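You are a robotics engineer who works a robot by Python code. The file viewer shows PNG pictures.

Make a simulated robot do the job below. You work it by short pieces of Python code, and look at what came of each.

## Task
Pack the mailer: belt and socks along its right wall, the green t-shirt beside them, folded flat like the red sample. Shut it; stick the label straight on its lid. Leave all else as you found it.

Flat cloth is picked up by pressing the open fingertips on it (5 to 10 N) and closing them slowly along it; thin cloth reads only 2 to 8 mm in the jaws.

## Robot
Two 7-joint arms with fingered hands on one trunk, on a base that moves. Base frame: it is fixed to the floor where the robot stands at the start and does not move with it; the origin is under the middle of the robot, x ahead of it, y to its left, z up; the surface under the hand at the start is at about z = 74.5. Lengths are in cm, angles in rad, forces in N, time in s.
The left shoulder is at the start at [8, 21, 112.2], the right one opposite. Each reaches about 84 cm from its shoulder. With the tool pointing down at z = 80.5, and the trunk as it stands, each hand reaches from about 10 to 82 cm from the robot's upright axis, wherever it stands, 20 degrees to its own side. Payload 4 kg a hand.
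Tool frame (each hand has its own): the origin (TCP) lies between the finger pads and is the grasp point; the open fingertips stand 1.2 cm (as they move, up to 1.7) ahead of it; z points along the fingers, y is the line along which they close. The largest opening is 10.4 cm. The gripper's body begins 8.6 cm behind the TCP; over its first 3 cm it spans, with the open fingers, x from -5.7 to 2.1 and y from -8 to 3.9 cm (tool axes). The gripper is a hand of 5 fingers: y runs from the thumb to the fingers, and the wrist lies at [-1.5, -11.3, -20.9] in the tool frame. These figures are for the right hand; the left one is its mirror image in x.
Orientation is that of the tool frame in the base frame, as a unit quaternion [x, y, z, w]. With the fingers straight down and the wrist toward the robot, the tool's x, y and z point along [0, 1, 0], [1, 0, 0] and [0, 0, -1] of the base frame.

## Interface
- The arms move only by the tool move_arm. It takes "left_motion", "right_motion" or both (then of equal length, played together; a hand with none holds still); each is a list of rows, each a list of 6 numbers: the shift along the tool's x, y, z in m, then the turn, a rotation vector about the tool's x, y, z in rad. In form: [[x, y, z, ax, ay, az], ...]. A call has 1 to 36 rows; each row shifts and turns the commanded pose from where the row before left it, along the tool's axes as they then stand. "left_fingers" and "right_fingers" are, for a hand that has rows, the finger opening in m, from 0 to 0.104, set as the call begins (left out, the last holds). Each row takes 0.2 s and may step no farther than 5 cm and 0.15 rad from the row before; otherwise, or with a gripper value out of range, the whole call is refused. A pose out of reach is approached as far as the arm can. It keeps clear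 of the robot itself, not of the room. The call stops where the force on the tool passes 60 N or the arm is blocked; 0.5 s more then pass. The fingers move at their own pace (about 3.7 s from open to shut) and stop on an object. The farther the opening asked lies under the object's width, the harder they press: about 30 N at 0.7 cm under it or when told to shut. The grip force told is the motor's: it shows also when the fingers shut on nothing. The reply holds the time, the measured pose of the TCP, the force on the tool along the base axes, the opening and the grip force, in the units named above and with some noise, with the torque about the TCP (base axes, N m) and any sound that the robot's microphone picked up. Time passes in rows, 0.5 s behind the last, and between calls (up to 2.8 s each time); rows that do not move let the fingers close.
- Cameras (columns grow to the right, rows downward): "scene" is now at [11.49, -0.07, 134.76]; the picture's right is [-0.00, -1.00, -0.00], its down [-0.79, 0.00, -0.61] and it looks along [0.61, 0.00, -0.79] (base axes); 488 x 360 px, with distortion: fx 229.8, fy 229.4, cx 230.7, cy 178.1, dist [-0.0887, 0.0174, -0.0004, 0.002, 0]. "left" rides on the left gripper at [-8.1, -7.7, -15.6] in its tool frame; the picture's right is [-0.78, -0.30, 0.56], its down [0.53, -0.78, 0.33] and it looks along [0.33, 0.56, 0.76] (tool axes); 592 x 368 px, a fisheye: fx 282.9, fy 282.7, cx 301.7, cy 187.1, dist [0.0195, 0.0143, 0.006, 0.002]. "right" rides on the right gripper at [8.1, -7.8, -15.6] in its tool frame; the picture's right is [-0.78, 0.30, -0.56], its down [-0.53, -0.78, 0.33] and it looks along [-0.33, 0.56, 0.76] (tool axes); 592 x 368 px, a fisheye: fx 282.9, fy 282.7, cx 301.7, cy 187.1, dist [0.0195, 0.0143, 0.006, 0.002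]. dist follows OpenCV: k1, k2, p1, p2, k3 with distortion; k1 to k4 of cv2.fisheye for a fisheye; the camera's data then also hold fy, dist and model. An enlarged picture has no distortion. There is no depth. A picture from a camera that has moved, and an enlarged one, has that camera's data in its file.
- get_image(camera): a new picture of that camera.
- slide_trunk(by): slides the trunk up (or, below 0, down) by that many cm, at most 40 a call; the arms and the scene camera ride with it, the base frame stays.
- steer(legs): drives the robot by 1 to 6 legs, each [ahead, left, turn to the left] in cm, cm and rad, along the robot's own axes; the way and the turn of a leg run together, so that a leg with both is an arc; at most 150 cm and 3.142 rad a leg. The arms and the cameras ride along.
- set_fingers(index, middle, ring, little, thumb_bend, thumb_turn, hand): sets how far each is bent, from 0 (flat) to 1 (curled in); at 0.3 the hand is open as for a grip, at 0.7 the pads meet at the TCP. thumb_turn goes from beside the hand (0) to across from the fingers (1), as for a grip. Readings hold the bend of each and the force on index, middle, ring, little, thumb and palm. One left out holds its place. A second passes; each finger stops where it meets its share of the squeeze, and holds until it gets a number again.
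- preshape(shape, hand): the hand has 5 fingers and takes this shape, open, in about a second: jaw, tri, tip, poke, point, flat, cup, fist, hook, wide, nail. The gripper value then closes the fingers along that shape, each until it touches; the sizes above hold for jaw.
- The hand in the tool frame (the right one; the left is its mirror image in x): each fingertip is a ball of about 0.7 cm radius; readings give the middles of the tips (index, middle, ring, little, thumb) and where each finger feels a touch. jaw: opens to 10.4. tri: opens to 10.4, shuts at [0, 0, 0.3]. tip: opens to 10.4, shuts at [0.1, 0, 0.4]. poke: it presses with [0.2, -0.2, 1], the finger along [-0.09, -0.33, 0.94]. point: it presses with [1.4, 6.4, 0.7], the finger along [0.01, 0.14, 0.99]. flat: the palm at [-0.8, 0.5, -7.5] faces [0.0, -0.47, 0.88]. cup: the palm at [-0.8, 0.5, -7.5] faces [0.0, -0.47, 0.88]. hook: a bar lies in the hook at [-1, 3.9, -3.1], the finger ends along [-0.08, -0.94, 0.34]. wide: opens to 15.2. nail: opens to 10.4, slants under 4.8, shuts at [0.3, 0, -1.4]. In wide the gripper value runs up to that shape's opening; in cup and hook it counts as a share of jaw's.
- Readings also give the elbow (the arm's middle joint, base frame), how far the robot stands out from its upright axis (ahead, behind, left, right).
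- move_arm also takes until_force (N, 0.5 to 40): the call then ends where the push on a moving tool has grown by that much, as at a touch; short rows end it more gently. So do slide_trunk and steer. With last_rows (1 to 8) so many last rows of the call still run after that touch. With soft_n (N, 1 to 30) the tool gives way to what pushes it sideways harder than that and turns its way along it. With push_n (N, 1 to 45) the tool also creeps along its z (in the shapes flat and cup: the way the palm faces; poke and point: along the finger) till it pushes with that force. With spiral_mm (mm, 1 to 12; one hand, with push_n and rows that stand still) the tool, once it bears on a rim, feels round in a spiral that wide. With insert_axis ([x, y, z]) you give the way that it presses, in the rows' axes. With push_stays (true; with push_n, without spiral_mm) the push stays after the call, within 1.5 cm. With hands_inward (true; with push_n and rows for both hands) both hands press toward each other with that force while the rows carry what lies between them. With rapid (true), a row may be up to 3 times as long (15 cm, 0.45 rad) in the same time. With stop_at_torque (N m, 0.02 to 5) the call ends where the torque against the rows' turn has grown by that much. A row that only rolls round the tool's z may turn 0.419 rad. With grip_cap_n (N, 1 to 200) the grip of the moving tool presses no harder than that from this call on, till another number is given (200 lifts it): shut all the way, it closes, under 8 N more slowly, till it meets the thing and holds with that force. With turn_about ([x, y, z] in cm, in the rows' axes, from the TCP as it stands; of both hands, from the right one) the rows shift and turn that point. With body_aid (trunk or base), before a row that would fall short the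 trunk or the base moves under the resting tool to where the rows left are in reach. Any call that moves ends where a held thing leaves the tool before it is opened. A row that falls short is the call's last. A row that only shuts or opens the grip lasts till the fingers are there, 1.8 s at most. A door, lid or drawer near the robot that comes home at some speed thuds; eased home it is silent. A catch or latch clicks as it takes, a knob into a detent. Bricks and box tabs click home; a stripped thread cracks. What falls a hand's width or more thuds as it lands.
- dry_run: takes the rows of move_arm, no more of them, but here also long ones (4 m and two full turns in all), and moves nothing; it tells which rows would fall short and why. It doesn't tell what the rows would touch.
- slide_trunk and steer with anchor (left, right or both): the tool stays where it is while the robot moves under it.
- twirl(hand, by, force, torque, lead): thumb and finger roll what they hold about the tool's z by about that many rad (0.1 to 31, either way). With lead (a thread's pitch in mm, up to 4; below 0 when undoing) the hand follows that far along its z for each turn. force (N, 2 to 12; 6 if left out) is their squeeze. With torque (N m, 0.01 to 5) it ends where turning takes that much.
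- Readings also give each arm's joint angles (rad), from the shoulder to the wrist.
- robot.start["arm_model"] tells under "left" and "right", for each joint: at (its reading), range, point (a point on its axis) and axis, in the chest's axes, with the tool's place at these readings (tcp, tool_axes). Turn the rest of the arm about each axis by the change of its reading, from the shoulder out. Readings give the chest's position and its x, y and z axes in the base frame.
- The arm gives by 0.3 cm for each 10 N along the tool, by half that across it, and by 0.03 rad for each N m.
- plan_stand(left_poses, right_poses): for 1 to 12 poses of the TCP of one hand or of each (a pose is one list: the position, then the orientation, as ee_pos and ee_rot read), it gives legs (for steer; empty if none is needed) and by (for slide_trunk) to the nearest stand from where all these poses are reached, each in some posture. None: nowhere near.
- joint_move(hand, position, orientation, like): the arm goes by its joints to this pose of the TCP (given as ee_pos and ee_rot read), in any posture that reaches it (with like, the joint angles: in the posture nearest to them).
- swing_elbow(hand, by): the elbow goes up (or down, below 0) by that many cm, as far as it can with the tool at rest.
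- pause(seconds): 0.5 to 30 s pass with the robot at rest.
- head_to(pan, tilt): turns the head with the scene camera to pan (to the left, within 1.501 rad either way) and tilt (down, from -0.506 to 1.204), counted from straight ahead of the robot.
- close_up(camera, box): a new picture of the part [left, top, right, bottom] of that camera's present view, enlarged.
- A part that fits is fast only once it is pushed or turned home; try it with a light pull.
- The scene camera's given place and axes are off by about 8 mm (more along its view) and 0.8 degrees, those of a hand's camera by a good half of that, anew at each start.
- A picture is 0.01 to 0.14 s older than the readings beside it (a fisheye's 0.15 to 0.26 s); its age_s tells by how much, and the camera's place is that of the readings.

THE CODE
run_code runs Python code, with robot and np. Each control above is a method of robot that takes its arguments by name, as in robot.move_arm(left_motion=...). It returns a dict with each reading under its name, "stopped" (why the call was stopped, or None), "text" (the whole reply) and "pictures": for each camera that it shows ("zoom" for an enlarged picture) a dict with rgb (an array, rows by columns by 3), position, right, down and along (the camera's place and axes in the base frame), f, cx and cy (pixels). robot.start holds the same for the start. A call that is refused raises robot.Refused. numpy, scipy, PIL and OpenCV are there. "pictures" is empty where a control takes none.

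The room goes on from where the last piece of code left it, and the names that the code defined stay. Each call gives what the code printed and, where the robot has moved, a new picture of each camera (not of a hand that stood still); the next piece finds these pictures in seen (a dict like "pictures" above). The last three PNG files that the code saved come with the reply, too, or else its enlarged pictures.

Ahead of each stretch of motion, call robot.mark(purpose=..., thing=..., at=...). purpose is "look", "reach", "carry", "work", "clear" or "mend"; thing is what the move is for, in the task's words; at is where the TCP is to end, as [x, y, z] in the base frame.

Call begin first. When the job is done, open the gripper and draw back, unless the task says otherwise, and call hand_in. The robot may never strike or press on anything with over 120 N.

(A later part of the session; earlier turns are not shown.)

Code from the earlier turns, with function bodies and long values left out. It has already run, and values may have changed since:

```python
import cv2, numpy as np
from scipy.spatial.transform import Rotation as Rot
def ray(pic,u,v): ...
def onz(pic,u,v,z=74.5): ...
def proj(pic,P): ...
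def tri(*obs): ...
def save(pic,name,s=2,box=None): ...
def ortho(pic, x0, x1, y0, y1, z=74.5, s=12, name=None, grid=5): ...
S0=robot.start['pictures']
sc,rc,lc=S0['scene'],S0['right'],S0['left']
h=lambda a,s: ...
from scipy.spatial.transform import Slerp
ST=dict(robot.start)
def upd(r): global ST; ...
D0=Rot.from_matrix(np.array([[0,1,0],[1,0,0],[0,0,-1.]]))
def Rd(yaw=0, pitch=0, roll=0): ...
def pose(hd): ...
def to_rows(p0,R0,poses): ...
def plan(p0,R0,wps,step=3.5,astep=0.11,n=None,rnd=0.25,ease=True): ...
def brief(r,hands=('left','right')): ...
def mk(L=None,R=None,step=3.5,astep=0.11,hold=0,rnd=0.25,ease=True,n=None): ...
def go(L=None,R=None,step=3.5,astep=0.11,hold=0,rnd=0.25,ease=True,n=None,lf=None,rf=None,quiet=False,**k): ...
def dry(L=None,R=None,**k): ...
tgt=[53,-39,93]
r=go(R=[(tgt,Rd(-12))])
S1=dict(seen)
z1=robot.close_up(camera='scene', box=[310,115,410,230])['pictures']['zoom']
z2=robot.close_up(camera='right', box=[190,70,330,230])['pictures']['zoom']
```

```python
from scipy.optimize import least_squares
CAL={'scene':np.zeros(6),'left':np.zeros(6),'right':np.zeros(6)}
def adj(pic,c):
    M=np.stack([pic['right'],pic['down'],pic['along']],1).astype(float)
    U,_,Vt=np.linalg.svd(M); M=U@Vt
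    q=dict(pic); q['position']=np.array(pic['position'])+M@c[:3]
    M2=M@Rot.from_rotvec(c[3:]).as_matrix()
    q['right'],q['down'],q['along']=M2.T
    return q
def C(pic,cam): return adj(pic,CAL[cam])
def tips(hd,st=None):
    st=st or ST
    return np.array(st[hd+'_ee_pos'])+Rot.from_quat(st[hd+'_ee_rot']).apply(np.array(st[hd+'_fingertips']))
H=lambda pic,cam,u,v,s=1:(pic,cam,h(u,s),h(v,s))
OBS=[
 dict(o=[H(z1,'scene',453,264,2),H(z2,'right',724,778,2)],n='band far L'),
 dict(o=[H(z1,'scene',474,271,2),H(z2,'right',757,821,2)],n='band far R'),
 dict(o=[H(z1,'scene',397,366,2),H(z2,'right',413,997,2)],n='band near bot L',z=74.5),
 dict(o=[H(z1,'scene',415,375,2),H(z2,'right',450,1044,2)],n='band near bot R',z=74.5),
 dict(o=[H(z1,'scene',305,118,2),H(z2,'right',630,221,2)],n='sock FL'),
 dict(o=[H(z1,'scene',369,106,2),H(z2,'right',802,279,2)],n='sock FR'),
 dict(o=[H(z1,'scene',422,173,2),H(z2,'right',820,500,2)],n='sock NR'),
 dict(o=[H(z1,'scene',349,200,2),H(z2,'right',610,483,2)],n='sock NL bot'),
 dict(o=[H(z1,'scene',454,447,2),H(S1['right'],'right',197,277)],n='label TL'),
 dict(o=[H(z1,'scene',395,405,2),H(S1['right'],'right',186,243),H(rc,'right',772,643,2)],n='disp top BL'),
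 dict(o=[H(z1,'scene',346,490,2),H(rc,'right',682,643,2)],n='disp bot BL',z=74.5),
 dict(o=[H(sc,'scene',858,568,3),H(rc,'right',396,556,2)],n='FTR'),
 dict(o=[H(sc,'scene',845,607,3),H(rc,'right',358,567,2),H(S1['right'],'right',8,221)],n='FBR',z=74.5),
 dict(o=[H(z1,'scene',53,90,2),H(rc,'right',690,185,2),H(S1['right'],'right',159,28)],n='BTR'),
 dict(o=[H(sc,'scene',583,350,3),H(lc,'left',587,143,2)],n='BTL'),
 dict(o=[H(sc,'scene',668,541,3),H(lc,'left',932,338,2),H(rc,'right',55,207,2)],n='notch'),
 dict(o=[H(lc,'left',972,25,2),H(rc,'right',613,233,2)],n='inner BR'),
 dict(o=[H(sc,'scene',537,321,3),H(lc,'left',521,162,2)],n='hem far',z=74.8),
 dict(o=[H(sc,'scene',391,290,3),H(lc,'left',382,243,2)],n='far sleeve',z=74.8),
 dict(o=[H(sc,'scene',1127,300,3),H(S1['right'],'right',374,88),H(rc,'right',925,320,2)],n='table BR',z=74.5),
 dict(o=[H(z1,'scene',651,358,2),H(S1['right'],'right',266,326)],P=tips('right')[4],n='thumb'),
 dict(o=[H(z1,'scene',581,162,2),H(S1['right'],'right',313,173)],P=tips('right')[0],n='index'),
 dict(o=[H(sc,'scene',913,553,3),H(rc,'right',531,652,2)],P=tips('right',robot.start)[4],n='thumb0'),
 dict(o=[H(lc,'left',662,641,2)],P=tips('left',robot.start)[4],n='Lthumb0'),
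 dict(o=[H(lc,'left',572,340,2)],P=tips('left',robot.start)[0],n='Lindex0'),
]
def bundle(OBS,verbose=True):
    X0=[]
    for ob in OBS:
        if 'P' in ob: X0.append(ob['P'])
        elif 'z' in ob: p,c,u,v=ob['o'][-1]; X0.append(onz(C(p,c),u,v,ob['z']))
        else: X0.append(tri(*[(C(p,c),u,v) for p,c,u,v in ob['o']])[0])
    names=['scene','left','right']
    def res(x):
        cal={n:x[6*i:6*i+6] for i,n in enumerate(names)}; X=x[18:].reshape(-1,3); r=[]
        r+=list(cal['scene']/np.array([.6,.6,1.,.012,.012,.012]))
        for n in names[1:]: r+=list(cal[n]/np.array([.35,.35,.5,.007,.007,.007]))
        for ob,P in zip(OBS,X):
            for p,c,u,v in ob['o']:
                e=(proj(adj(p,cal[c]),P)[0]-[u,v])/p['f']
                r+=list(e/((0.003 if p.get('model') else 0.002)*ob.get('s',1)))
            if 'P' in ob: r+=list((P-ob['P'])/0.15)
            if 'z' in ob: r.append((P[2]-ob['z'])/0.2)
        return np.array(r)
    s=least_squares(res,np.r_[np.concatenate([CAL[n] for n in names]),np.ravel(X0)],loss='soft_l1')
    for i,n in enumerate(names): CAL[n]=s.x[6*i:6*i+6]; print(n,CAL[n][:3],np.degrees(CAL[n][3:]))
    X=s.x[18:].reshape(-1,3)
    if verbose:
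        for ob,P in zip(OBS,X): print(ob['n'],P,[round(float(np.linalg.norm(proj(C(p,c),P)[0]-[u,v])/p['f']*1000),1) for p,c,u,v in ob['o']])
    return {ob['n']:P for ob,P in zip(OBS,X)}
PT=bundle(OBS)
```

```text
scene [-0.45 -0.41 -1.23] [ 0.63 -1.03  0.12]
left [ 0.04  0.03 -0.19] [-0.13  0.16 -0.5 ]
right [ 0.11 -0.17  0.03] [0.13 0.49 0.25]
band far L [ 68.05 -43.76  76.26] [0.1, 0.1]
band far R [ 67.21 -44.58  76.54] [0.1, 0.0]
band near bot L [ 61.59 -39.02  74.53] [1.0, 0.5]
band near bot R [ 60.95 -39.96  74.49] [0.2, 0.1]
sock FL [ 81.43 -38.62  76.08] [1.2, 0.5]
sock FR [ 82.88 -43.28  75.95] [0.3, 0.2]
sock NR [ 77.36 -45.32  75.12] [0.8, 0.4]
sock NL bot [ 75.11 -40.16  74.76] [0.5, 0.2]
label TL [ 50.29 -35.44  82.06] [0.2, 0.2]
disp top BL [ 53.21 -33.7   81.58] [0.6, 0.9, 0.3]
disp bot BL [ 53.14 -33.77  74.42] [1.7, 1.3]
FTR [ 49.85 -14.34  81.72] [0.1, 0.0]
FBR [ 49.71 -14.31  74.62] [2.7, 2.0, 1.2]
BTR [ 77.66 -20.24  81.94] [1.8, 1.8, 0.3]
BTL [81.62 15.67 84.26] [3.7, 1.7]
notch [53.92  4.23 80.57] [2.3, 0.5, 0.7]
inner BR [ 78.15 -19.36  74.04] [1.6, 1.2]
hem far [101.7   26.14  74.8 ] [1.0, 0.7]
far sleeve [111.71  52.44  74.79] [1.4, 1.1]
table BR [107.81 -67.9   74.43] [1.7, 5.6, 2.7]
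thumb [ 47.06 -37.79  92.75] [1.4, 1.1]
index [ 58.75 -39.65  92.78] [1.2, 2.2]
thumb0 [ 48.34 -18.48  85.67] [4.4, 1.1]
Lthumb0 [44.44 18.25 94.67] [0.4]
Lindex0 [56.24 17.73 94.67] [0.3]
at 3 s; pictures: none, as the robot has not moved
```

```python
Z2=C(z2,'right')
for z in (76.5,77):
    print(z,'belt c',onz(Z2,309,442.5,z),'L',onz(Z2,221,440,z),'R',onz(Z2,388,462,z),'far',onz(Z2,290,356,z),'near',onz(Z2,315,533,z))
# belt height from band vertical edge
b=onz(Z2,h(450,2),h(1044,2),74.5); 
for z in (76.5,77,77.5): print('band top',z,onz(Z2,h(490,2),h(1015,2),z),'bottom',b)
b=onz(Z2,h(785,2),h(533,2),74.6)
for z in (76,76.5,77): print('sock band top',z,onz(Z2,h(820,2),h(498,2),z),'bottom',b)
for n,(u,v) in dict(a=(415,168),b=(955,345),c=(975,550),d=(412,400)).items(): print(n,onz(Z2,h(u,2),h(v,2),76))
z3=robot.close_up(camera='scene', box=[160,5,335,140])['pictures']['zoom']
z4=robot.close_up(camera='scene', box=[160,100,310,210])['pictures']['zoom']
save(z3,'a.png',2.5); save(z4,'b.png',2.5)
ortho(C(S1['right'],'right'),50,90,-55,-25,z=76.7,s=24,name='c.png',grid=2)
```

```text
76.5 belt c [ 64.52 -41.86  76.5 ] L [ 63.19 -38.4   76.5 ] R [ 65.08 -45.49  76.5 ] far [ 67.91 -40.22  76.5 ] near [ 60.93 -42.92  76.5 ]
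77 belt c [ 64.25 -41.67  77.  ] L [ 62.94 -38.26  77.  ] R [ 64.8  -45.24  77.  ] far [ 67.59 -40.06  77.  ] near [ 60.71 -42.71  77.  ]
band top 76.5 [ 60.94 -39.94  76.5 ] bottom [ 60.95 -39.96  74.5 ]
band top 77 [ 60.73 -39.78  77.  ] bottom [ 60.95 -39.96  74.5 ]
band top 77.5 [ 60.51 -39.61  77.5 ] bottom [ 60.95 -39.96  74.5 ]
sock band top 76 [ 76.64 -44.88  76.  ] bottom [ 76.36 -44.79  74.6 ]
sock band top 76.5 [ 76.19 -44.64  76.5 ] bottom [ 76.36 -44.79  74.6 ]
sock band top 77 [ 75.73 -44.41  77.  ] bottom [ 76.36 -44.79  74.6 ]
a [ 79.51 -33.7   76.  ]
b [ 83.66 -47.93  76.  ]
c [ 77.58 -49.4   76.  ]
d [ 73.62 -35.2   76.  ]
at 3 s; pictures: a.png, b.png, c.png
```

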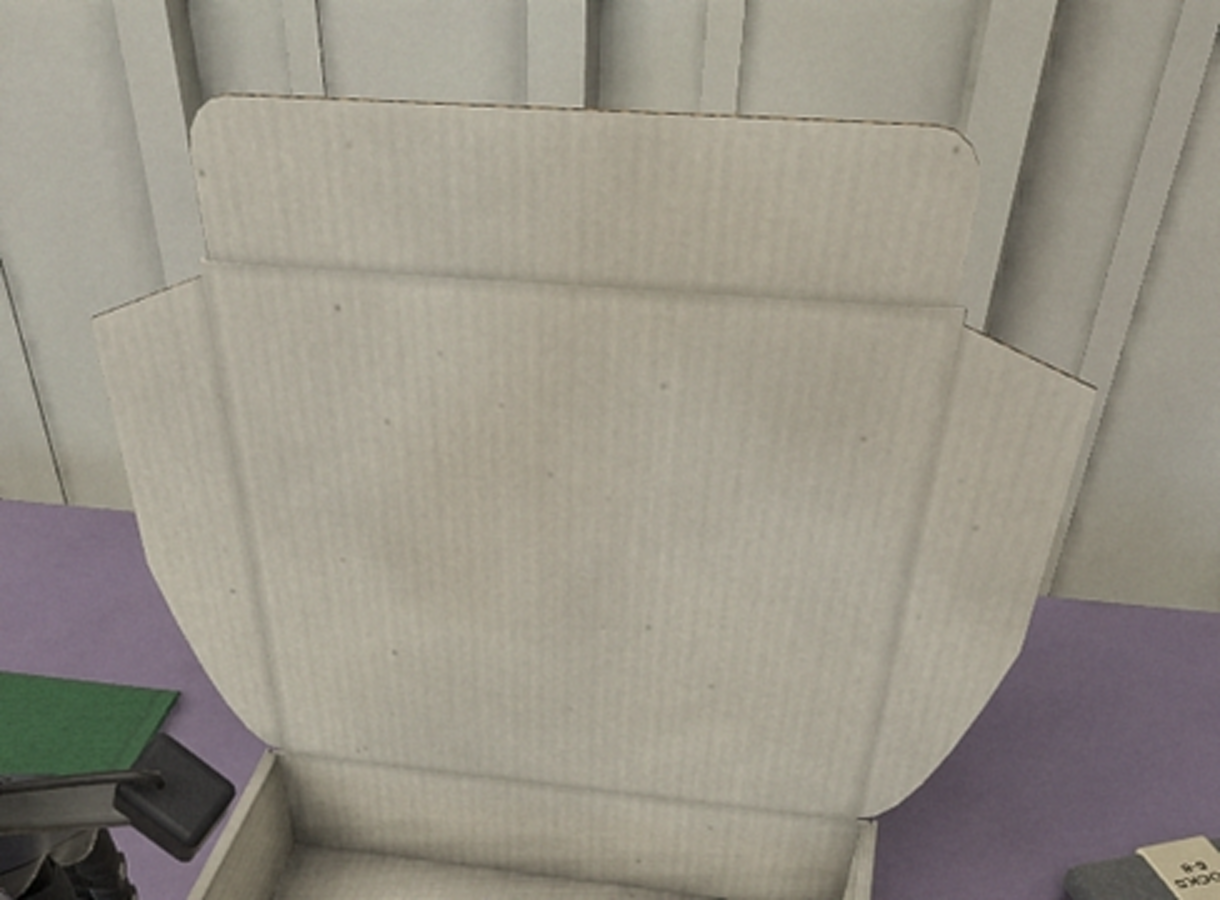

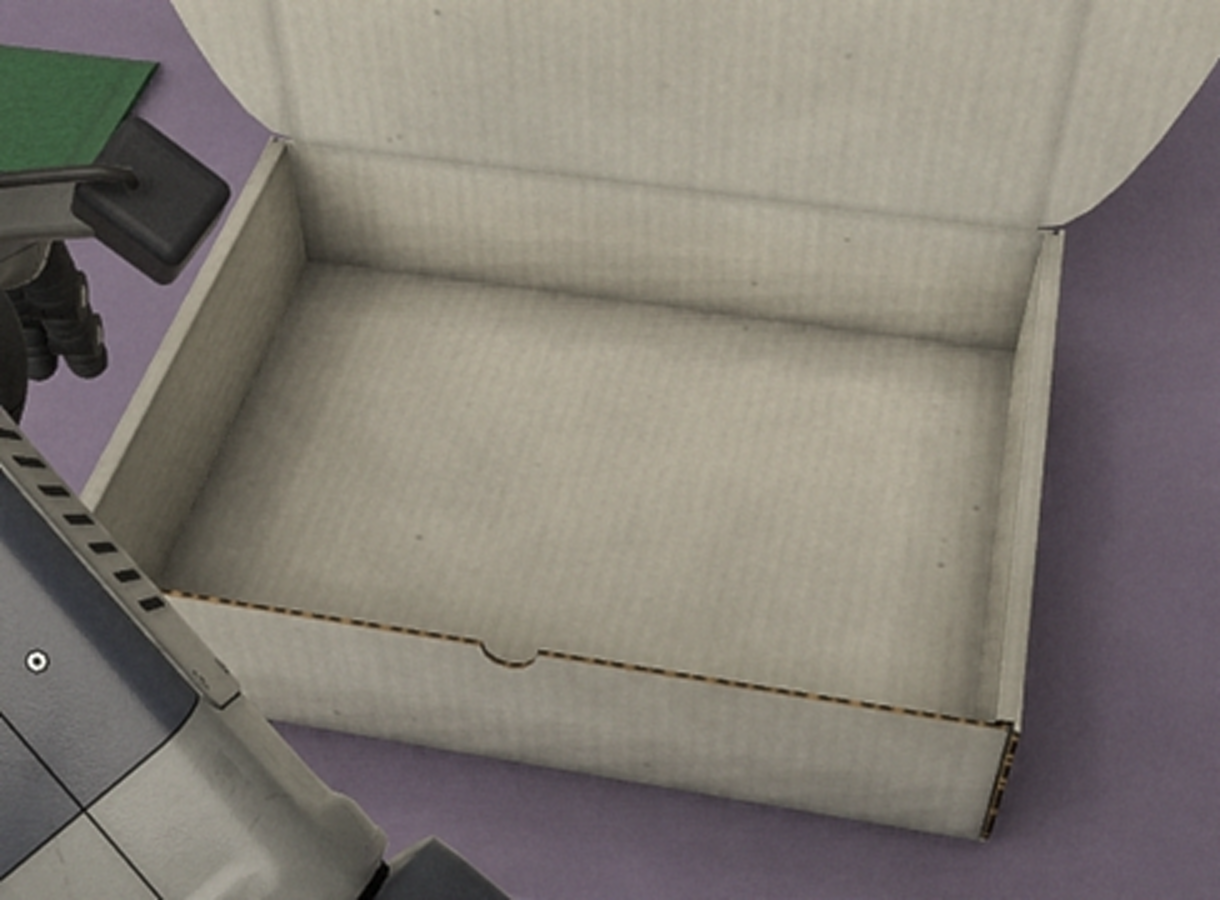

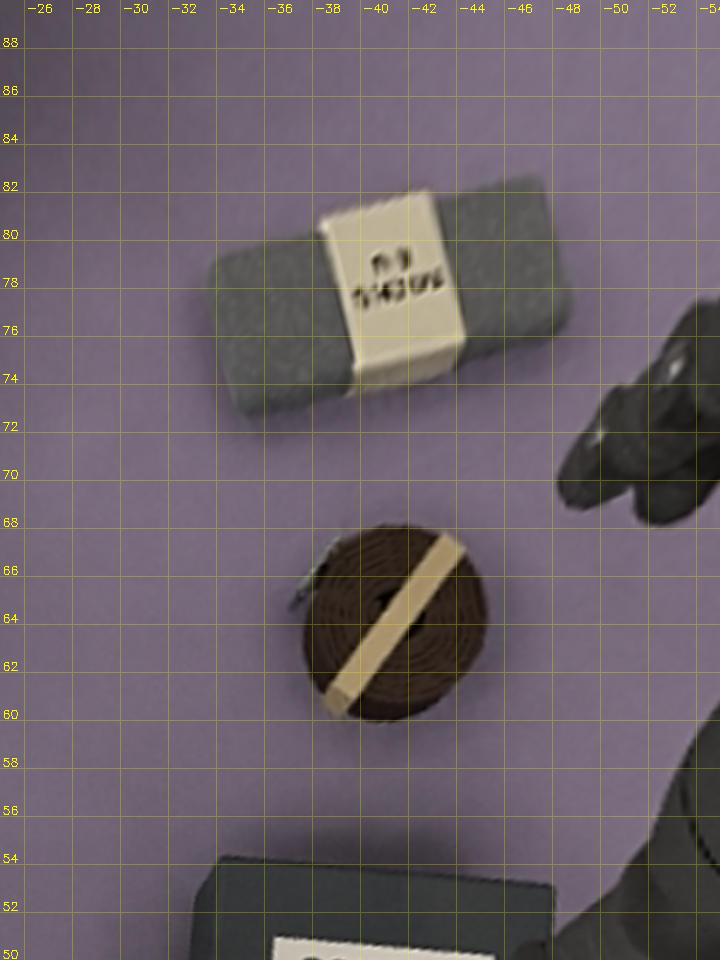

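```python
Z3=C(z3,'scene'); Z4=C(z4,'scene'); LC=C(lc,'left'); RC=C(rc,'right')
g=lambda Z,u,v,z,s=2.5:onz(Z,h(u,s),h(v,s),z)
print('FBR',g(Z4,988,840,74.5),'F bottom',g(Z4,272,720,74.5),'FBL',g(LC,685,466,74.5,2))
for zt in (81.5,82):
    print(zt,'FTR',g(Z4,1021,730,zt),'BTR',g(Z4,1064,230,zt),'BTL',g(Z4,273,137,zt),'BTL in',g(Z4,290,141,zt),'BTR in',g(Z4,1042,229,zt),'Ledge',g(Z4,82,497,zt),'notch',g(Z4,482,643,zt),g(Z4,538,651,zt),'FTL',g(LC,630,443,zt,2),g(LC,585,143,zt,2))
print('inner',g(Z4,307,260,74.8),g(Z4,1014,350,74.8))
TH=np.radians(-12.0); U=np.array([np.cos(TH),np.sin(TH),0]); V=np.array([-np.sin(TH),np.cos(TH),0]); O=np.array([49.8,-14.35,0])
B=lambda u,v,z:O+u*U+v*V+np.array([0,0,z])
iB=lambda P:np.array([(np.array(P)-O)@U,(np.array(P)-O)@V,P[2]])
def onplane(pic,u,v,P0,n):
    o,r=ray(pic,u,v); return o+r*((np.array(P0)-o)@n)/(r@n)
for n,(u,v,vv) in dict(lidR=(964,308,1.0),lidL=(204,260,36.7),tuckR=(975,135,1.2),tuckL=(195,98,36.5)).items():
    print(n,iB(onplane(Z3,h(u,2.5),h(v,2.5),B(0,vv,0),V)))
for n,(u,v) in dict(lidR=(964,308),lidL=(204,260),tuckR=(975,132),tuckL=(192,96),flapR=(1097,388),flapL=(93,317),kneeR=(1020,655),kneeL=(148,563)).items():
    o,r=ray(Z3,h(u,2.5),h(v,2.5))
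    print(n,[iB(o+r*t) for t in (76,80,84,88)])
```

```text
FBR [ 49.55 -14.47  74.5 ] F bottom [55.42 14.34 74.5 ] FBL [57.77 22.34 74.5 ]
81.5 FTR [ 49.85 -14.59  81.5 ] BTR [ 77.85 -20.48  81.5 ] BTL [85.26 16.61 81.5 ] BTL in [84.93 15.75 81.5 ] BTR in [ 77.93 -19.5   81.5 ] Ledge [61.55 21.74 81.5 ] notch [53.94  5.17 81.5 ] [53.55  3.03 81.5 ] FTL [58.   22.69 81.5 ] [86.05 16.49 81.5 ]
82 FTR [ 49.49 -14.45  82.  ] BTR [ 77.24 -20.29  82.  ] BTL [84.58 16.46 82.  ] BTL in [84.25 15.61 82.  ] BTR in [ 77.32 -19.31  82.  ] Ledge [61.09 21.54 82.  ] notch [53.55  5.12 82.  ] [53.16  3.01 82.  ] FTL [57.73 22.48 82.  ] [85.3  16.38 82.  ]
inner [84.13 15.73 74.8 ] [ 77.13 -19.25  74.8 ]
lidR [ 34.15   1.   107.47]
lidL [ 28.51  36.7  109.31]
tuckR [ 51.54   1.2  109.39]
tuckL [ 29.99  36.5  115.37]
lidR [array([ 29.97,   1.29, 109.06]), array([ 33.7 ,   1.03, 107.64]), array([ 37.43,   0.77, 106.23]), array([ 41.17,   0.51, 104.81])]
lidL [array([ 24.74,  35.05, 110.76]), array([ 28.2 ,  36.57, 109.43]), array([ 31.66,  38.08, 108.11]), array([ 35.11,  39.59, 106.78])]
tuckR [array([ 32.04,   2.3 , 115.1 ]), array([ 35.88,   2.09, 114.01]), array([ 39.72,   1.88, 112.91]), array([ 43.56,   1.67, 111.81])]
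tuckL [array([ 26.6 ,  35.18, 116.43]), array([ 30.15,  36.7 , 115.4 ]), array([ 33.7 ,  38.22, 114.37]), array([ 37.26,  39.74, 113.34])]
flapR [array([ 28.33,  -5.06, 106.82]), array([ 31.98,  -5.66, 105.28]), array([ 35.62,  -6.25, 103.75]), array([ 39.27,  -6.85, 102.21])]
flapL [array([ 21.88,  39.63, 109.16]), array([ 25.19,  41.39, 107.75]), array([ 28.49,  43.14, 106.34]), array([ 31.8 ,  44.9 , 104.93])]
kneeR [array([23.17, -4.4 , 96.57]), array([26.55, -4.97, 94.5 ]), array([29.92, -5.53, 92.42]), array([33.29, -6.09, 90.35])]
kneeL [array([18.02, 37.63, 99.67]), array([21.13, 39.28, 97.76]), array([24.23, 40.93, 95.85]), array([27.33, 42.58, 93.94])]
at 3 s; pictures: none, as the robot has not moved
```

```python
Rb=Rd(-12,0,-10)
pb=np.array([64.5,-41.7,76.4])
place=B(7.0,6.2,76.8)
dry(R=[(pb+[0,0,8],Rb),(pb,Rb),(pb+[0,0,11],Rb),(place+[0,0,10],Rb),(place,Rb)],step=8)
robot.mark(purpose='reach',thing='belt',at=list(pb))
r=go(R=[(pb+[-0.5,0.5,9],Rb),(pb+[0,0,3.2],Rb)],rf=9.6)
print(tips('right'))
```

```text
every row is in reach
right fingertips at the last pose, as now bent (base frame): [[63.9, -10.4, 76.5], [63.6, -12.1, 76.7], [63.3, -13.6, 77.4], [62.8, -14.7, 79.5], [52.3, -8.5, 76.7]]
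t 4.7 stopped: None
  right p [ 64.56 -41.67  79.53] y [ 0.98 -0.21  0.  ] z [-0.03 -0.16 -0.99] F [0.9, -0.6, 1.2] w 9.66 g 0.0 ff [0.1, 0.2, 0.1, 0.0, 0.0, 0.0] elb [27.3, -27.2, 90.0]
[[ 70.02 -42.28  78.99]
 [ 69.64 -43.96  79.26]
 [ 69.34 -45.45  80.  ]
 [ 68.74 -46.6   81.8 ]
 [ 59.06 -40.55  79.19]]
at 5 s; pictures: scene, right
```

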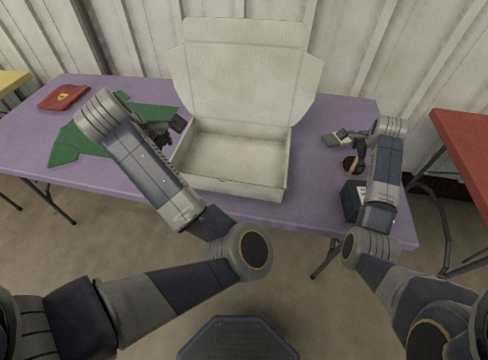

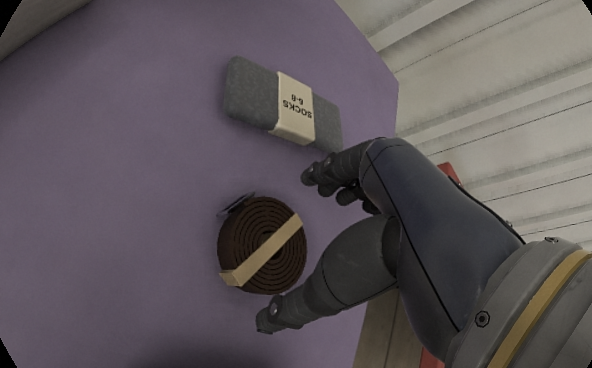

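```python
S2=dict(seen)
R2=C(S2['right'],'right')
print(tri((R2,296.5,213.5),(Z2,h(724,2),h(778,2))),tri((R2,302.5,224),(Z2,h(757,2),h(821,2))), tri((R2,277,71),(Z2,h(630,2),h(221,2))))
ortho(R2,54,88,-54,-28,z=76.5,s=24,name='c.png',grid=2)
```

```text
(array([ 67.92, -43.66,  76.53]), [0.04, 0.04]) (array([ 67.4 , -44.72,  76.28]), [0.03, 0.03]) (array([ 81.54, -38.61,  76.02]), [0.06, 0.06])
at 5 s; pictures: c.png
```

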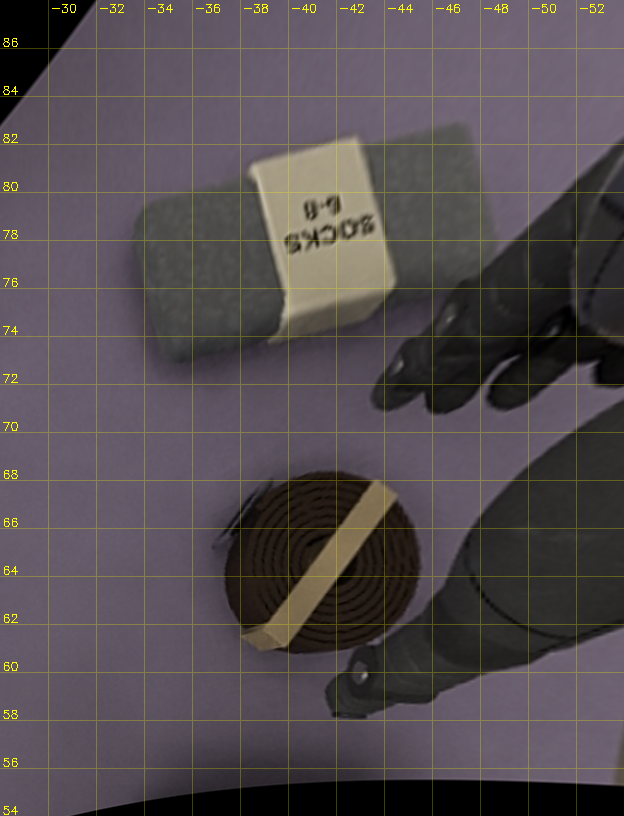

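```python
pb=np.array([64.6,-41.7,76.2])
r=go(R=[(pb,Rb)],step=1.5,until_force=8)
print(tips('right'))
r=upd(robot.move_arm(right_motion=[[0]*6]*2,right_fingers=0.06,grip_cap_n=12)); brief(r,['right']); print(tips('right'))
```

```text
t 7.0 stopped: None
  right p [ 64.54 -41.76  76.31] y [ 0.98 -0.21  0.  ] z [-0.04 -0.17 -0.98] F [0.4, -0.4, -0.7] w 9.66 g 0.0 ff [0.0, 0.0, 0.1, 0.0, 0.0, 0.0] elb [26.5, -26.9, 89.3]
[[ 70.   -42.38  75.77]
 [ 69.62 -44.05  76.06]
 [ 69.32 -45.53  76.81]
 [ 68.72 -46.67  78.62]
 [ 59.04 -40.64  75.97]]
t 8.3 stopped: None
  right p [ 64.54 -41.75  76.28] y [ 0.98 -0.21 -0.  ] z [-0.04 -0.17 -0.98] F [0.4, -0.7, -0.3] w 7.37 g 12.3 ff [6.7, 4.3, 0.0, 0.1, 10.6, 0.0] elb [26.5, -26.9, 89.3]
  >> left_mean force: [-0.89, -1.42, -0.39]
  >> right_mean force: [0.29, -0.57, -0.5]
[[ 69.14 -42.17  75.89]
 [ 68.62 -43.89  76.17]
 [ 67.88 -45.2   76.71]
 [ 67.8  -46.45  78.26]
 [ 60.3  -40.9   75.98]]
at 8 s; pictures: scene, right
```

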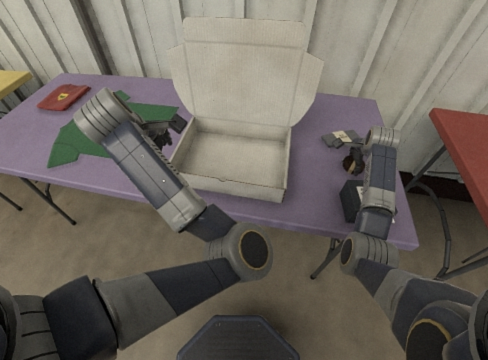

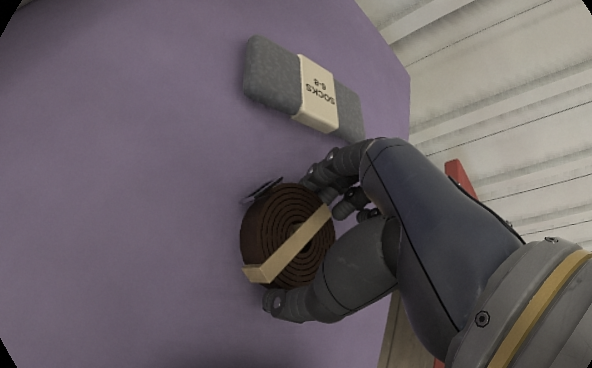

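```python
place=B(7.2,6.1,76.6)
robot.mark(purpose='carry',thing='belt',at=list(place))
r=go(R=[(pb+[0,0.5,7],Rb),(pb+[-1.5,9,11],Rb),(place+[0.5,-4,10.5],Rb),(place+[0,0,8.5],Rb),(place+[0,0,4],Rb)],step=3.2)
print([iB(t) for t in tips('right')])
```

```text
t 12.6 stopped: None
  right p [58.07 -9.89 80.5 ] y [ 0.98 -0.2  -0.  ] z [-0.04 -0.17 -0.98] F [2.0, -0.3, -0.9] w 7.31 g 11.5 ff [5.9, 3.8, 0.0, 0.0, 9.4, 0.0] elb [23.6, -17.0, 86.8]
[array([11.74,  6.67, 80.11]), array([11.72,  4.95, 80.31]), array([11.16,  3.44, 80.93]), array([11.35,  2.19, 82.48]), array([ 2.92,  5.91, 80.23])]
at 13 s; pictures: scene, right
```

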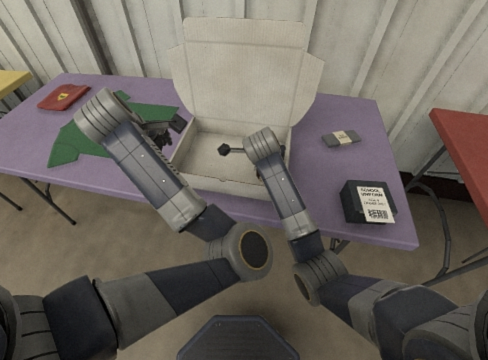

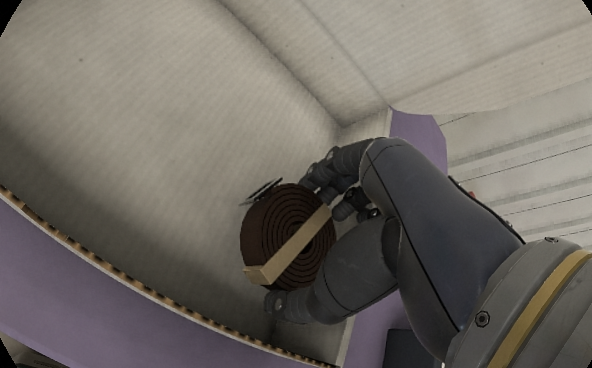

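```python
S3=dict(seen)
r=go(R=[(B(7.2,6.1,76.55),Rb)],step=1.2,until_force=6)
print([iB(t) for t in tips('right')])
```

```text
t 14.5 stopped: None
  right p [58.09 -9.91 76.58] y [ 0.98 -0.21 -0.  ] z [-0.04 -0.17 -0.98] F [-0.8, -0.2, -0.6] w 7.45 g 12.7 ff [6.2, 4.2, 0.0, 0.0, 10.0, 0.0] elb [22.3, -17.4, 86.0]
[array([11.77,  6.62, 76.19]), array([11.73,  4.9 , 76.38]), array([11.17,  3.39, 77.01]), array([11.35,  2.14, 78.56]), array([ 2.89,  6.02, 76.26])]
at 15 s; pictures: scene, right
```

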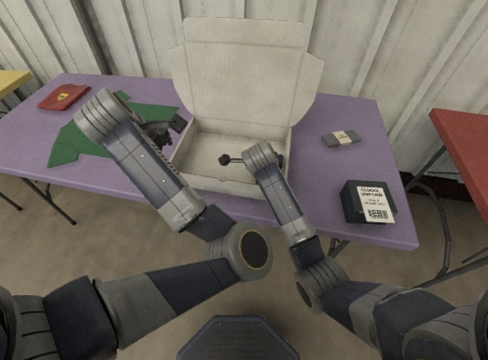

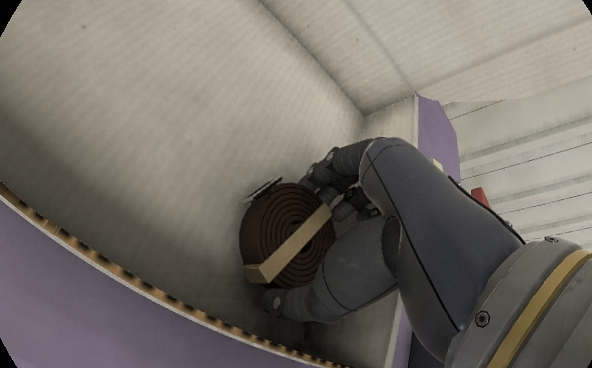

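```python
robot.mark(purpose='clear',thing='belt',at=list(B(7.2,7,86)))
r=upd(robot.move_arm(right_motion=[[0]*6],right_fingers=0.086)); brief(r,['right'])
Rs=Rd(16); ps=np.array([78.6,-41.6,75.85])+0.4*Rs.as_matrix()[:,0]
robot.mark(purpose='reach',thing='socks',at=list(ps))
r=go(R=[(B(7.3,6.6,82),Rb),(B(7.5,6,87),Rb),([63,-30,88],Rd(2,0,-4)),(ps+[-2,0,9],Rs),(ps+[0,0,3.5],Rs)],step=3.5)
print(tips('right'))
```

```text
t 15.8 stopped: None
  right p [58.09 -9.92 76.61] y [ 0.98 -0.21 -0.  ] z [-0.04 -0.17 -0.98] F [-0.9, -0.4, -0.6] w 8.64 g 0.0 ff [0.0, 0.0, 0.0, 0.0, 0.0, 0.0] elb [22.3, -17.4, 86.0]
  >> left_mean force: [-0.95, -1.45, -0.26]
  >> right_mean force: [-0.93, -0.36, -0.73]
t 19.4 stopped: None
  right p [ 74.42 -39.45  85.25] y [0.97 0.24 0.01] z [ 0.01 -0.01 -1.  ] F [-0.7, -1.6, -1.2] w 8.64 g 0.0 ff [0.0, 0.1, 0.1, 0.0, 0.0, 0.1] elb [35.5, -31.7, 106.4]
  >> right hand out of reach, approached as far as the arm can: row 15 (row 15: joint 4 at its end (1 is at the shoulder); short by 3.1 cm and 0.035 rad)
[[ 79.08 -37.72  84.88]
 [ 79.48 -39.36  84.9 ]
 [ 79.98 -40.9   85.29]
 [ 80.01 -42.35  86.73]
 [ 69.51 -40.66  84.93]]
at 19 s; pictures: scene, right
```

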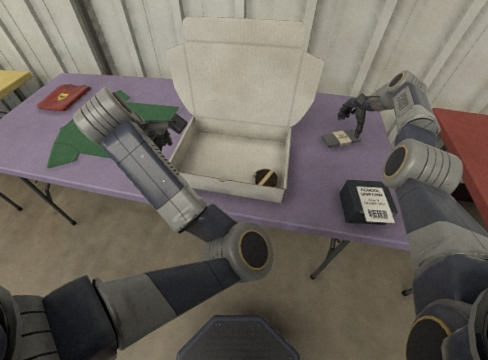

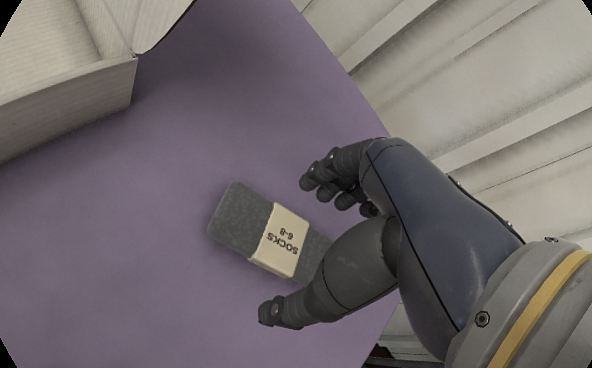

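```python
S4=dict(seen)
robot.mark(purpose='reach',thing='socks',at=list(ps))
r=upd(robot.steer(legs=[[15,0,-0.205]],anchor='right')); brief(r); print(ST['robot x, y, heading'],ST['stands out'])
Rs2=Rd(78); pl2=B(19.2,6.3,76.2)
dry(R=[(ps+[0,0,3.5],Rs),(ps,Rs),(ps+[-1,0,10],Rs),([69,-30,88],Rd(45)),(pl2+[0,0,11],Rs2),(pl2,Rs2)],step=8,astep=0.2)
```

```text
t 22.9 stopped: None
  left p [67.92  5.81 94.94] y [ 0.98 -0.21 -0.  ] z [-0.  0. -1.] F [-2.9, 0.4, 1.1] w 10.38 g 0.0 ff [0.0, 0.0, 0.0, 0.0, 0.0, 0.1] elb [38.8, -6.7, 98.4]
  right p [ 74.06 -39.67  85.24] y [0.97 0.23 0.01] z [ 0.01 -0.02 -1.  ] F [-0.5, -1.3, -1.8] w 8.64 g 0.1 ff [0.0, 0.0, 0.0, 0.1, 0.0, 0.0] elb [39.2, -31.5, 92.0]
[14.95, -1.58, -0.208] [73.0, 27.0, 30.0, 36.0]
every row is in reach
right fingertips at the last pose, as now bent (base frame): [[70.4, -7.1, 75.8], [72.1, -7.5, 75.8], [73.6, -7.8, 76.2], [75.0, -8.4, 77.6], [68.9, -17.1, 75.9]]
at 23 s; pictures: scene, right, left
```

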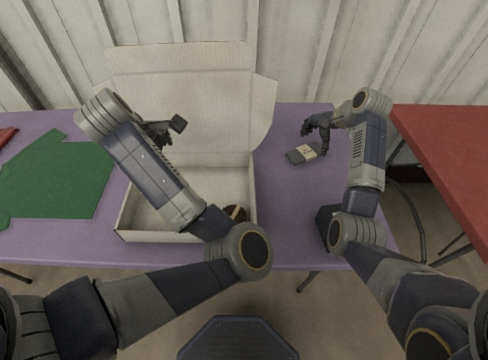

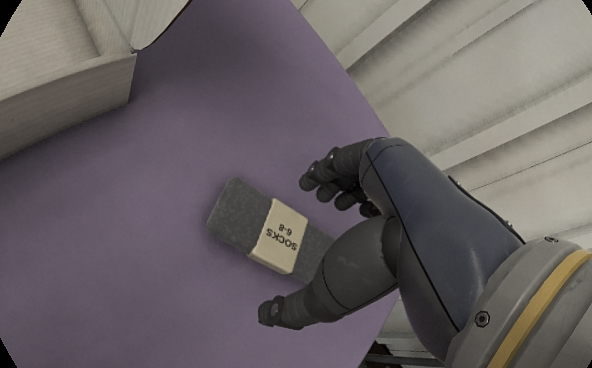

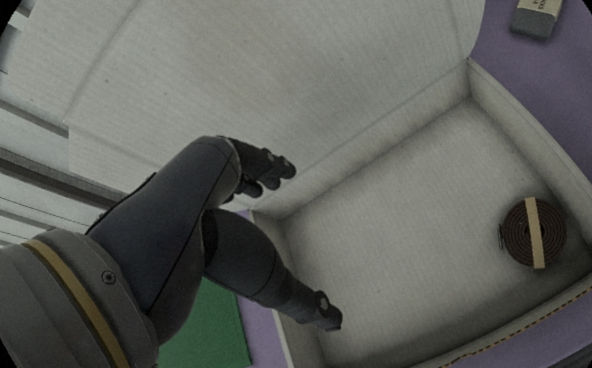

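```python
S5=dict(seen)
R5=C(S5['right'],'right'); L5=C(S5['left'],'left'); SC5=C(S5['scene'],'scene')
ortho(R5,62,90,-56,-26,z=76.2,s=24,name='a.png',grid=2)
z5=robot.close_up(camera='scene', box=[85,30,295,190])['pictures']['zoom']; save(z5,'b.png',2.5)
ortho(L5,45,92,-25,28,z=76.5,s=16,name='c.png',grid=5)
```

```text
at 23 s; pictures: a.png, b.png, c.png
```

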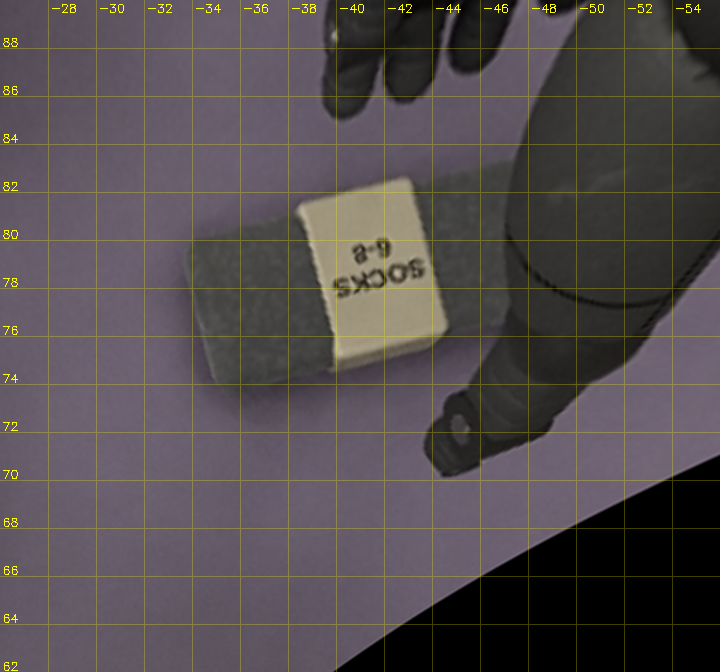

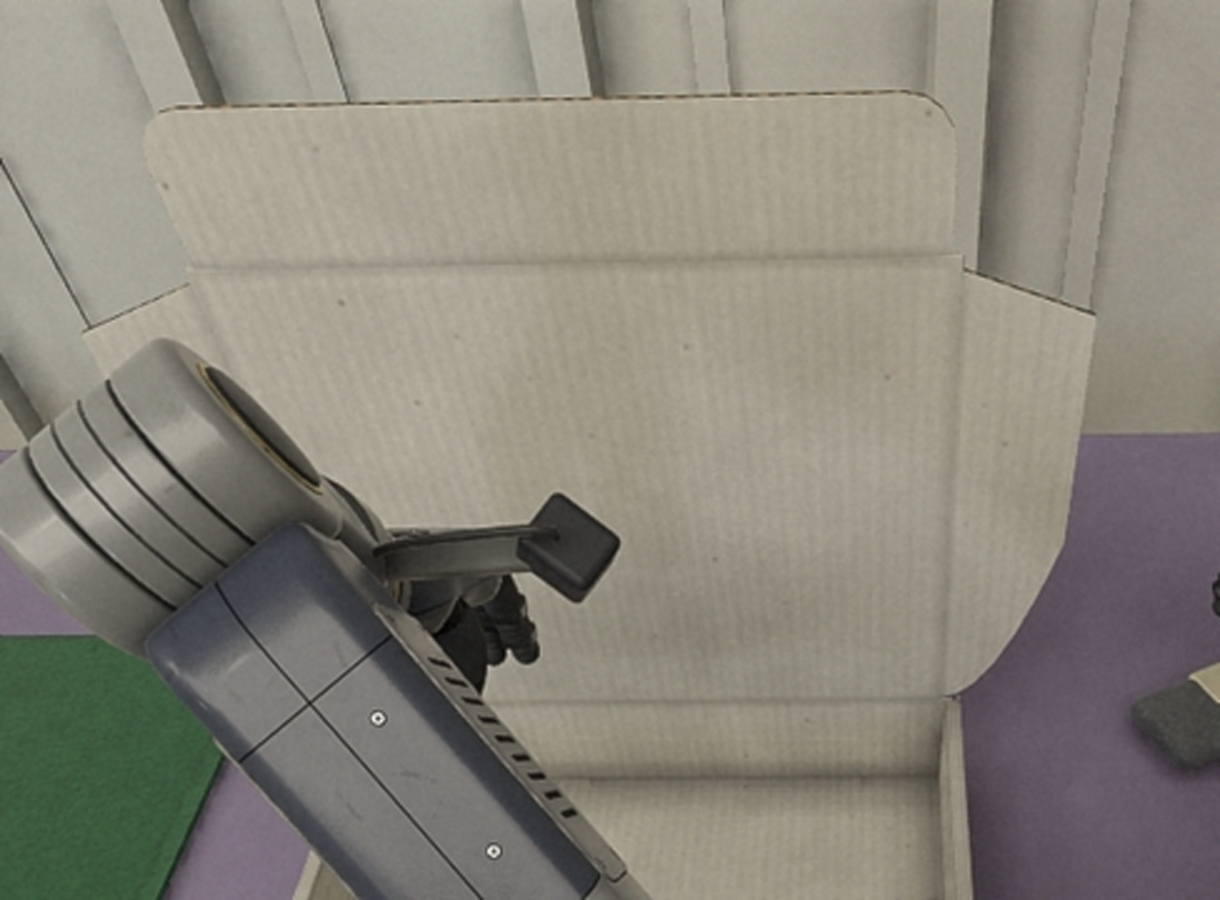

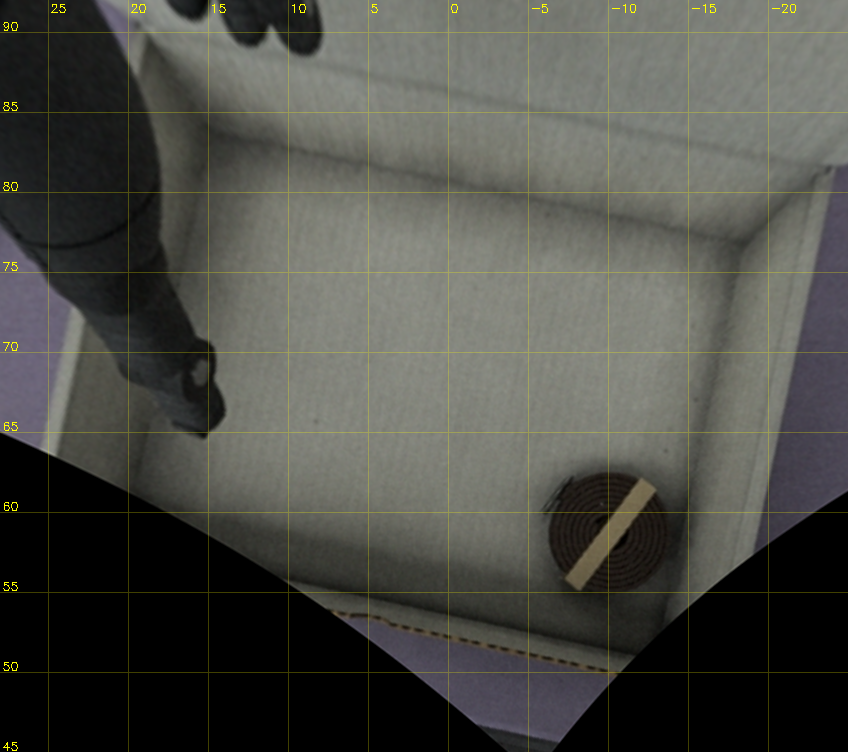

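```python
Z5=C(z5,'scene')
for n,a,b in (('lidR',(964,308),(962,256)),('lidL',(204,260),(187,268)),('flapR',(1097,388),(1096,316)),('flapL',(93,317),(83,333)),('kneeR',(1020,655),(1064,544)),('spot tuckR',(956,149),(929,114)),('spot tuckL',(202,173),(165,186)),('spot',(337,308),(341,302)),('spotR',(864,439),(887,378)),('BTR',(877,821),(961,698))):
    P,e=tri((Z3,h(a[0],2.5),h(a[1],2.5)),(Z5,h(b[0],2.5),h(b[1],2.5))); print(n,iB(P),e)
ps=np.array([78.8,-41.5,75.85])+0.4*Rs.as_matrix()[:,0]
robot.mark(purpose='reach',thing='socks',at=list(ps))
r=go(R=[(ps+[-0.5,0.2,4.5],Rs),(ps+[0,0,2],Rs),(ps,Rs)],step=2.2,rnd=0.15)
print(tips('right'))
r=upd(robot.move_arm(right_motion=[[0]*6],right_fingers=0.045,grip_cap_n=10)); brief(r,['right']); print(tips('right'))
```

```text
lidR [ 27.35   1.44 110.06] [0.04, 0.04]
lidL [ 28.43  36.69 109.37] [0.03, 0.03]
flapR [ 27.23  -4.89 107.29] [0.01, 0.01]
flapL [ 28.25  43.   106.43] [0.01, 0.01]
kneeR [28.86 -5.37 93.08] [0.01, 0.01]
spot tuckR [ 27.36   3.11 115.84] [0.04, 0.04]
spot tuckL [ 28.59  36.14 112.91] [0.0, 0.0]
spot [ 28.91  30.41 107.47] [0.01, 0.01]
spotR [ 27.7    4.65 104.01] [0.0, 0.0]
BTR [27.38 -0.11 82.44] [0.06, 0.06]
t 24.8 stopped: None
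  right p [ 78.73 -41.14  75.83] y [0.96 0.27 0.  ] z [ 0.  0. -1.] F [-0.8, -0.8, -1.0] w 8.64 g 0.1 ff [0.0, 0.0, 0.0, 0.1, 0.1, 0.0] elb [40.9, -32.6, 94.4]
[[ 83.33 -39.25  75.44]
 [ 83.78 -40.87  75.44]
 [ 84.34 -42.4   75.81]
 [ 84.43 -43.87  77.23]
 [ 73.86 -42.51  75.54]]
t 25.9 stopped: None
  right p [ 78.72 -41.14  75.82] y [ 0.96  0.27 -0.  ] z [-0. -0. -1.] F [-0.8, -0.8, -1.0] w 6.18 g 9.9 ff [4.0, 2.4, 1.8, 0.0, 8.2, 0.0] elb [40.9, -32.6, 94.4]
  >> left_mean force: [-2.76, 0.5, 1.0]
  >> right_mean force: [-0.76, -0.82, -0.97]
[[ 82.31 -39.53  75.4 ]
 [ 82.68 -41.22  75.44]
 [ 83.16 -42.74  75.69]
 [ 83.32 -44.28  76.96]
 [ 75.08 -42.06  75.52]]
at 26 s; pictures: scene, right
```

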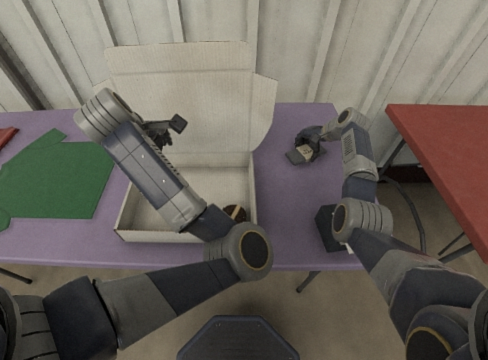

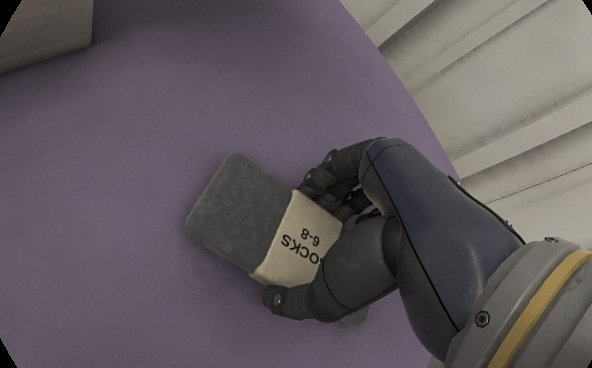

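```python
Rs2=Rd(78,-4); pl2=B(19.3,6.6,76.3)
W=[(ps+[-1,0,6],Rs),(B(22,-17,86),Rd(38)),(B(17.5,-3,86.5),Rd(66,-3)),(B(17.8,6.8,85.5),Rs2),(B(19.0,7.0,80.5),Rs2)]
dry(R=W)
robot.mark(purpose='carry',thing='socks',at=list(pl2))
r=go(R=W,step=3)
print([iB(t) for t in tips('right')])
pl=robot.get_image(camera='left')['pictures']['left']; save(pl,'a.png',3,box=[350,0,592,300])
```

```text
every row is in reach
right fingertips at the last pose, as now bent (base frame): [[69.9, -7.5, 79.8], [71.6, -7.9, 79.9], [73.3, -8.3, 80.2], [74.7, -8.7, 81.5], [68.8, -15.1, 80.5]]
t 29.9 stopped: None
  right p [ 69.69 -11.32  80.48] y [ 0.2   0.98 -0.07] z [-0.01 -0.06 -1.  ] F [-0.1, 0.4, 1.2] w 6.21 g 10.1 ff [4.6, 3.4, 1.6, 0.0, 9.4, 0.0] elb [40.7, -24.2, 92.1]
[array([18.23, 10.86, 79.85]), array([19.97, 10.86, 79.86]), array([21.56, 10.93, 80.1 ]), array([23.11, 10.57, 81.5 ]), array([18.83,  3.27, 80.51])]
at 30 s; pictures: scene, right, a.png
```

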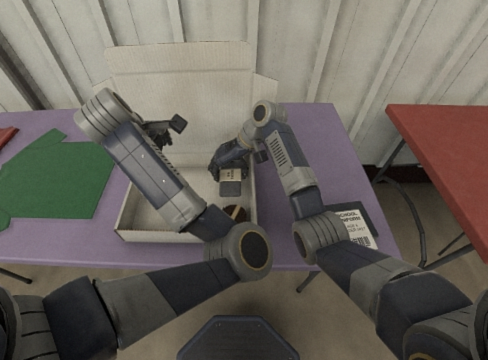

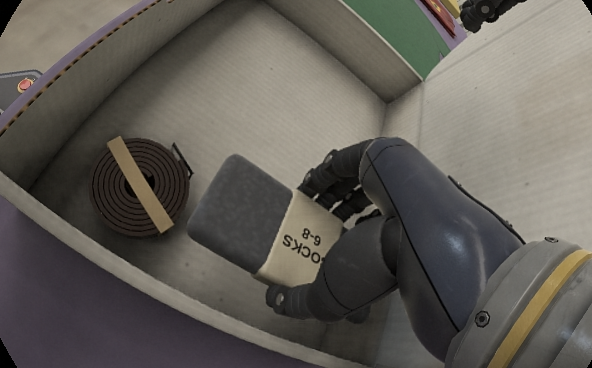

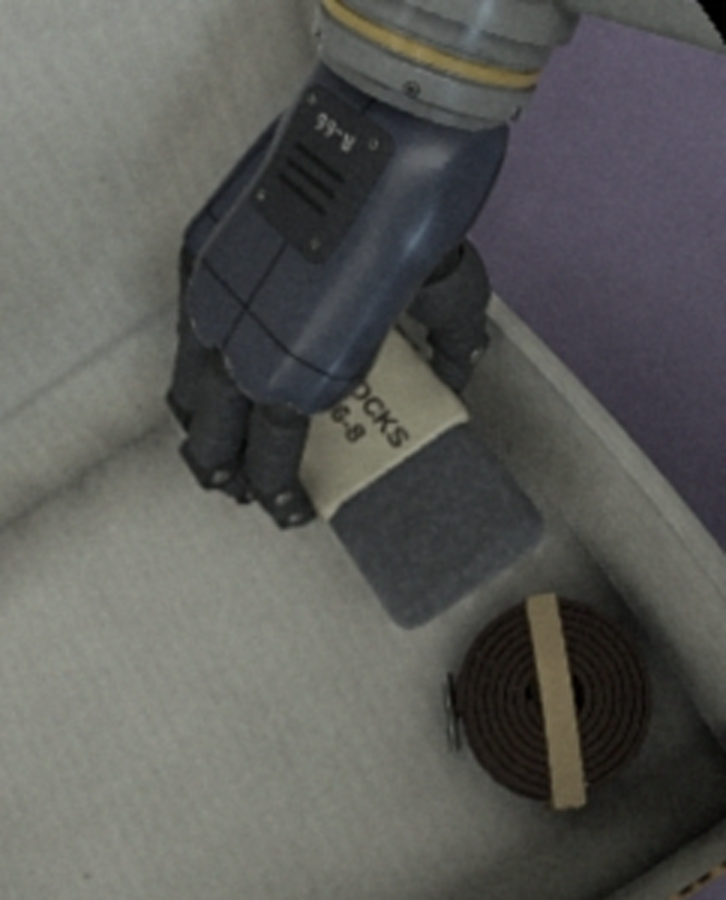

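```python
S6=dict(seen); R6=C(S6['right'],'right')
for n,(u,v,z) in dict(beltc=(140,186,76.5),beltfar=(189,190,76.5),wall1=(150,283,81.7),wall2=(250,336,81.7),wall3=(22,190,81.7),front=(80,52,81.7),sockL=(236,154,80.6),sockR=(188,232,81.0),BTL=(423,78,81.7)).items(): print(n,iB(onz(R6,u,v,z)))
z6=robot.close_up(camera='scene', box=[195,120,285,230])['pictures']['zoom']; save(z6,'b.png',2.5)
```

```text
beltc [ 7.89  5.91 76.5 ]
beltfar [11.04  7.67 76.5 ]
wall1 [11.55  0.53 81.7 ]
wall2 [17.56  0.25 81.7 ]
wall3 [ 3.56  0.86 81.7 ]
front [ 0.25  9.04 81.7 ]
sockL [12.3  10.02 80.6 ]
sockR [12.11  3.96 81.  ]
BTL [27.87 36.93 81.7 ]
at 30 s; pictures: b.png
```

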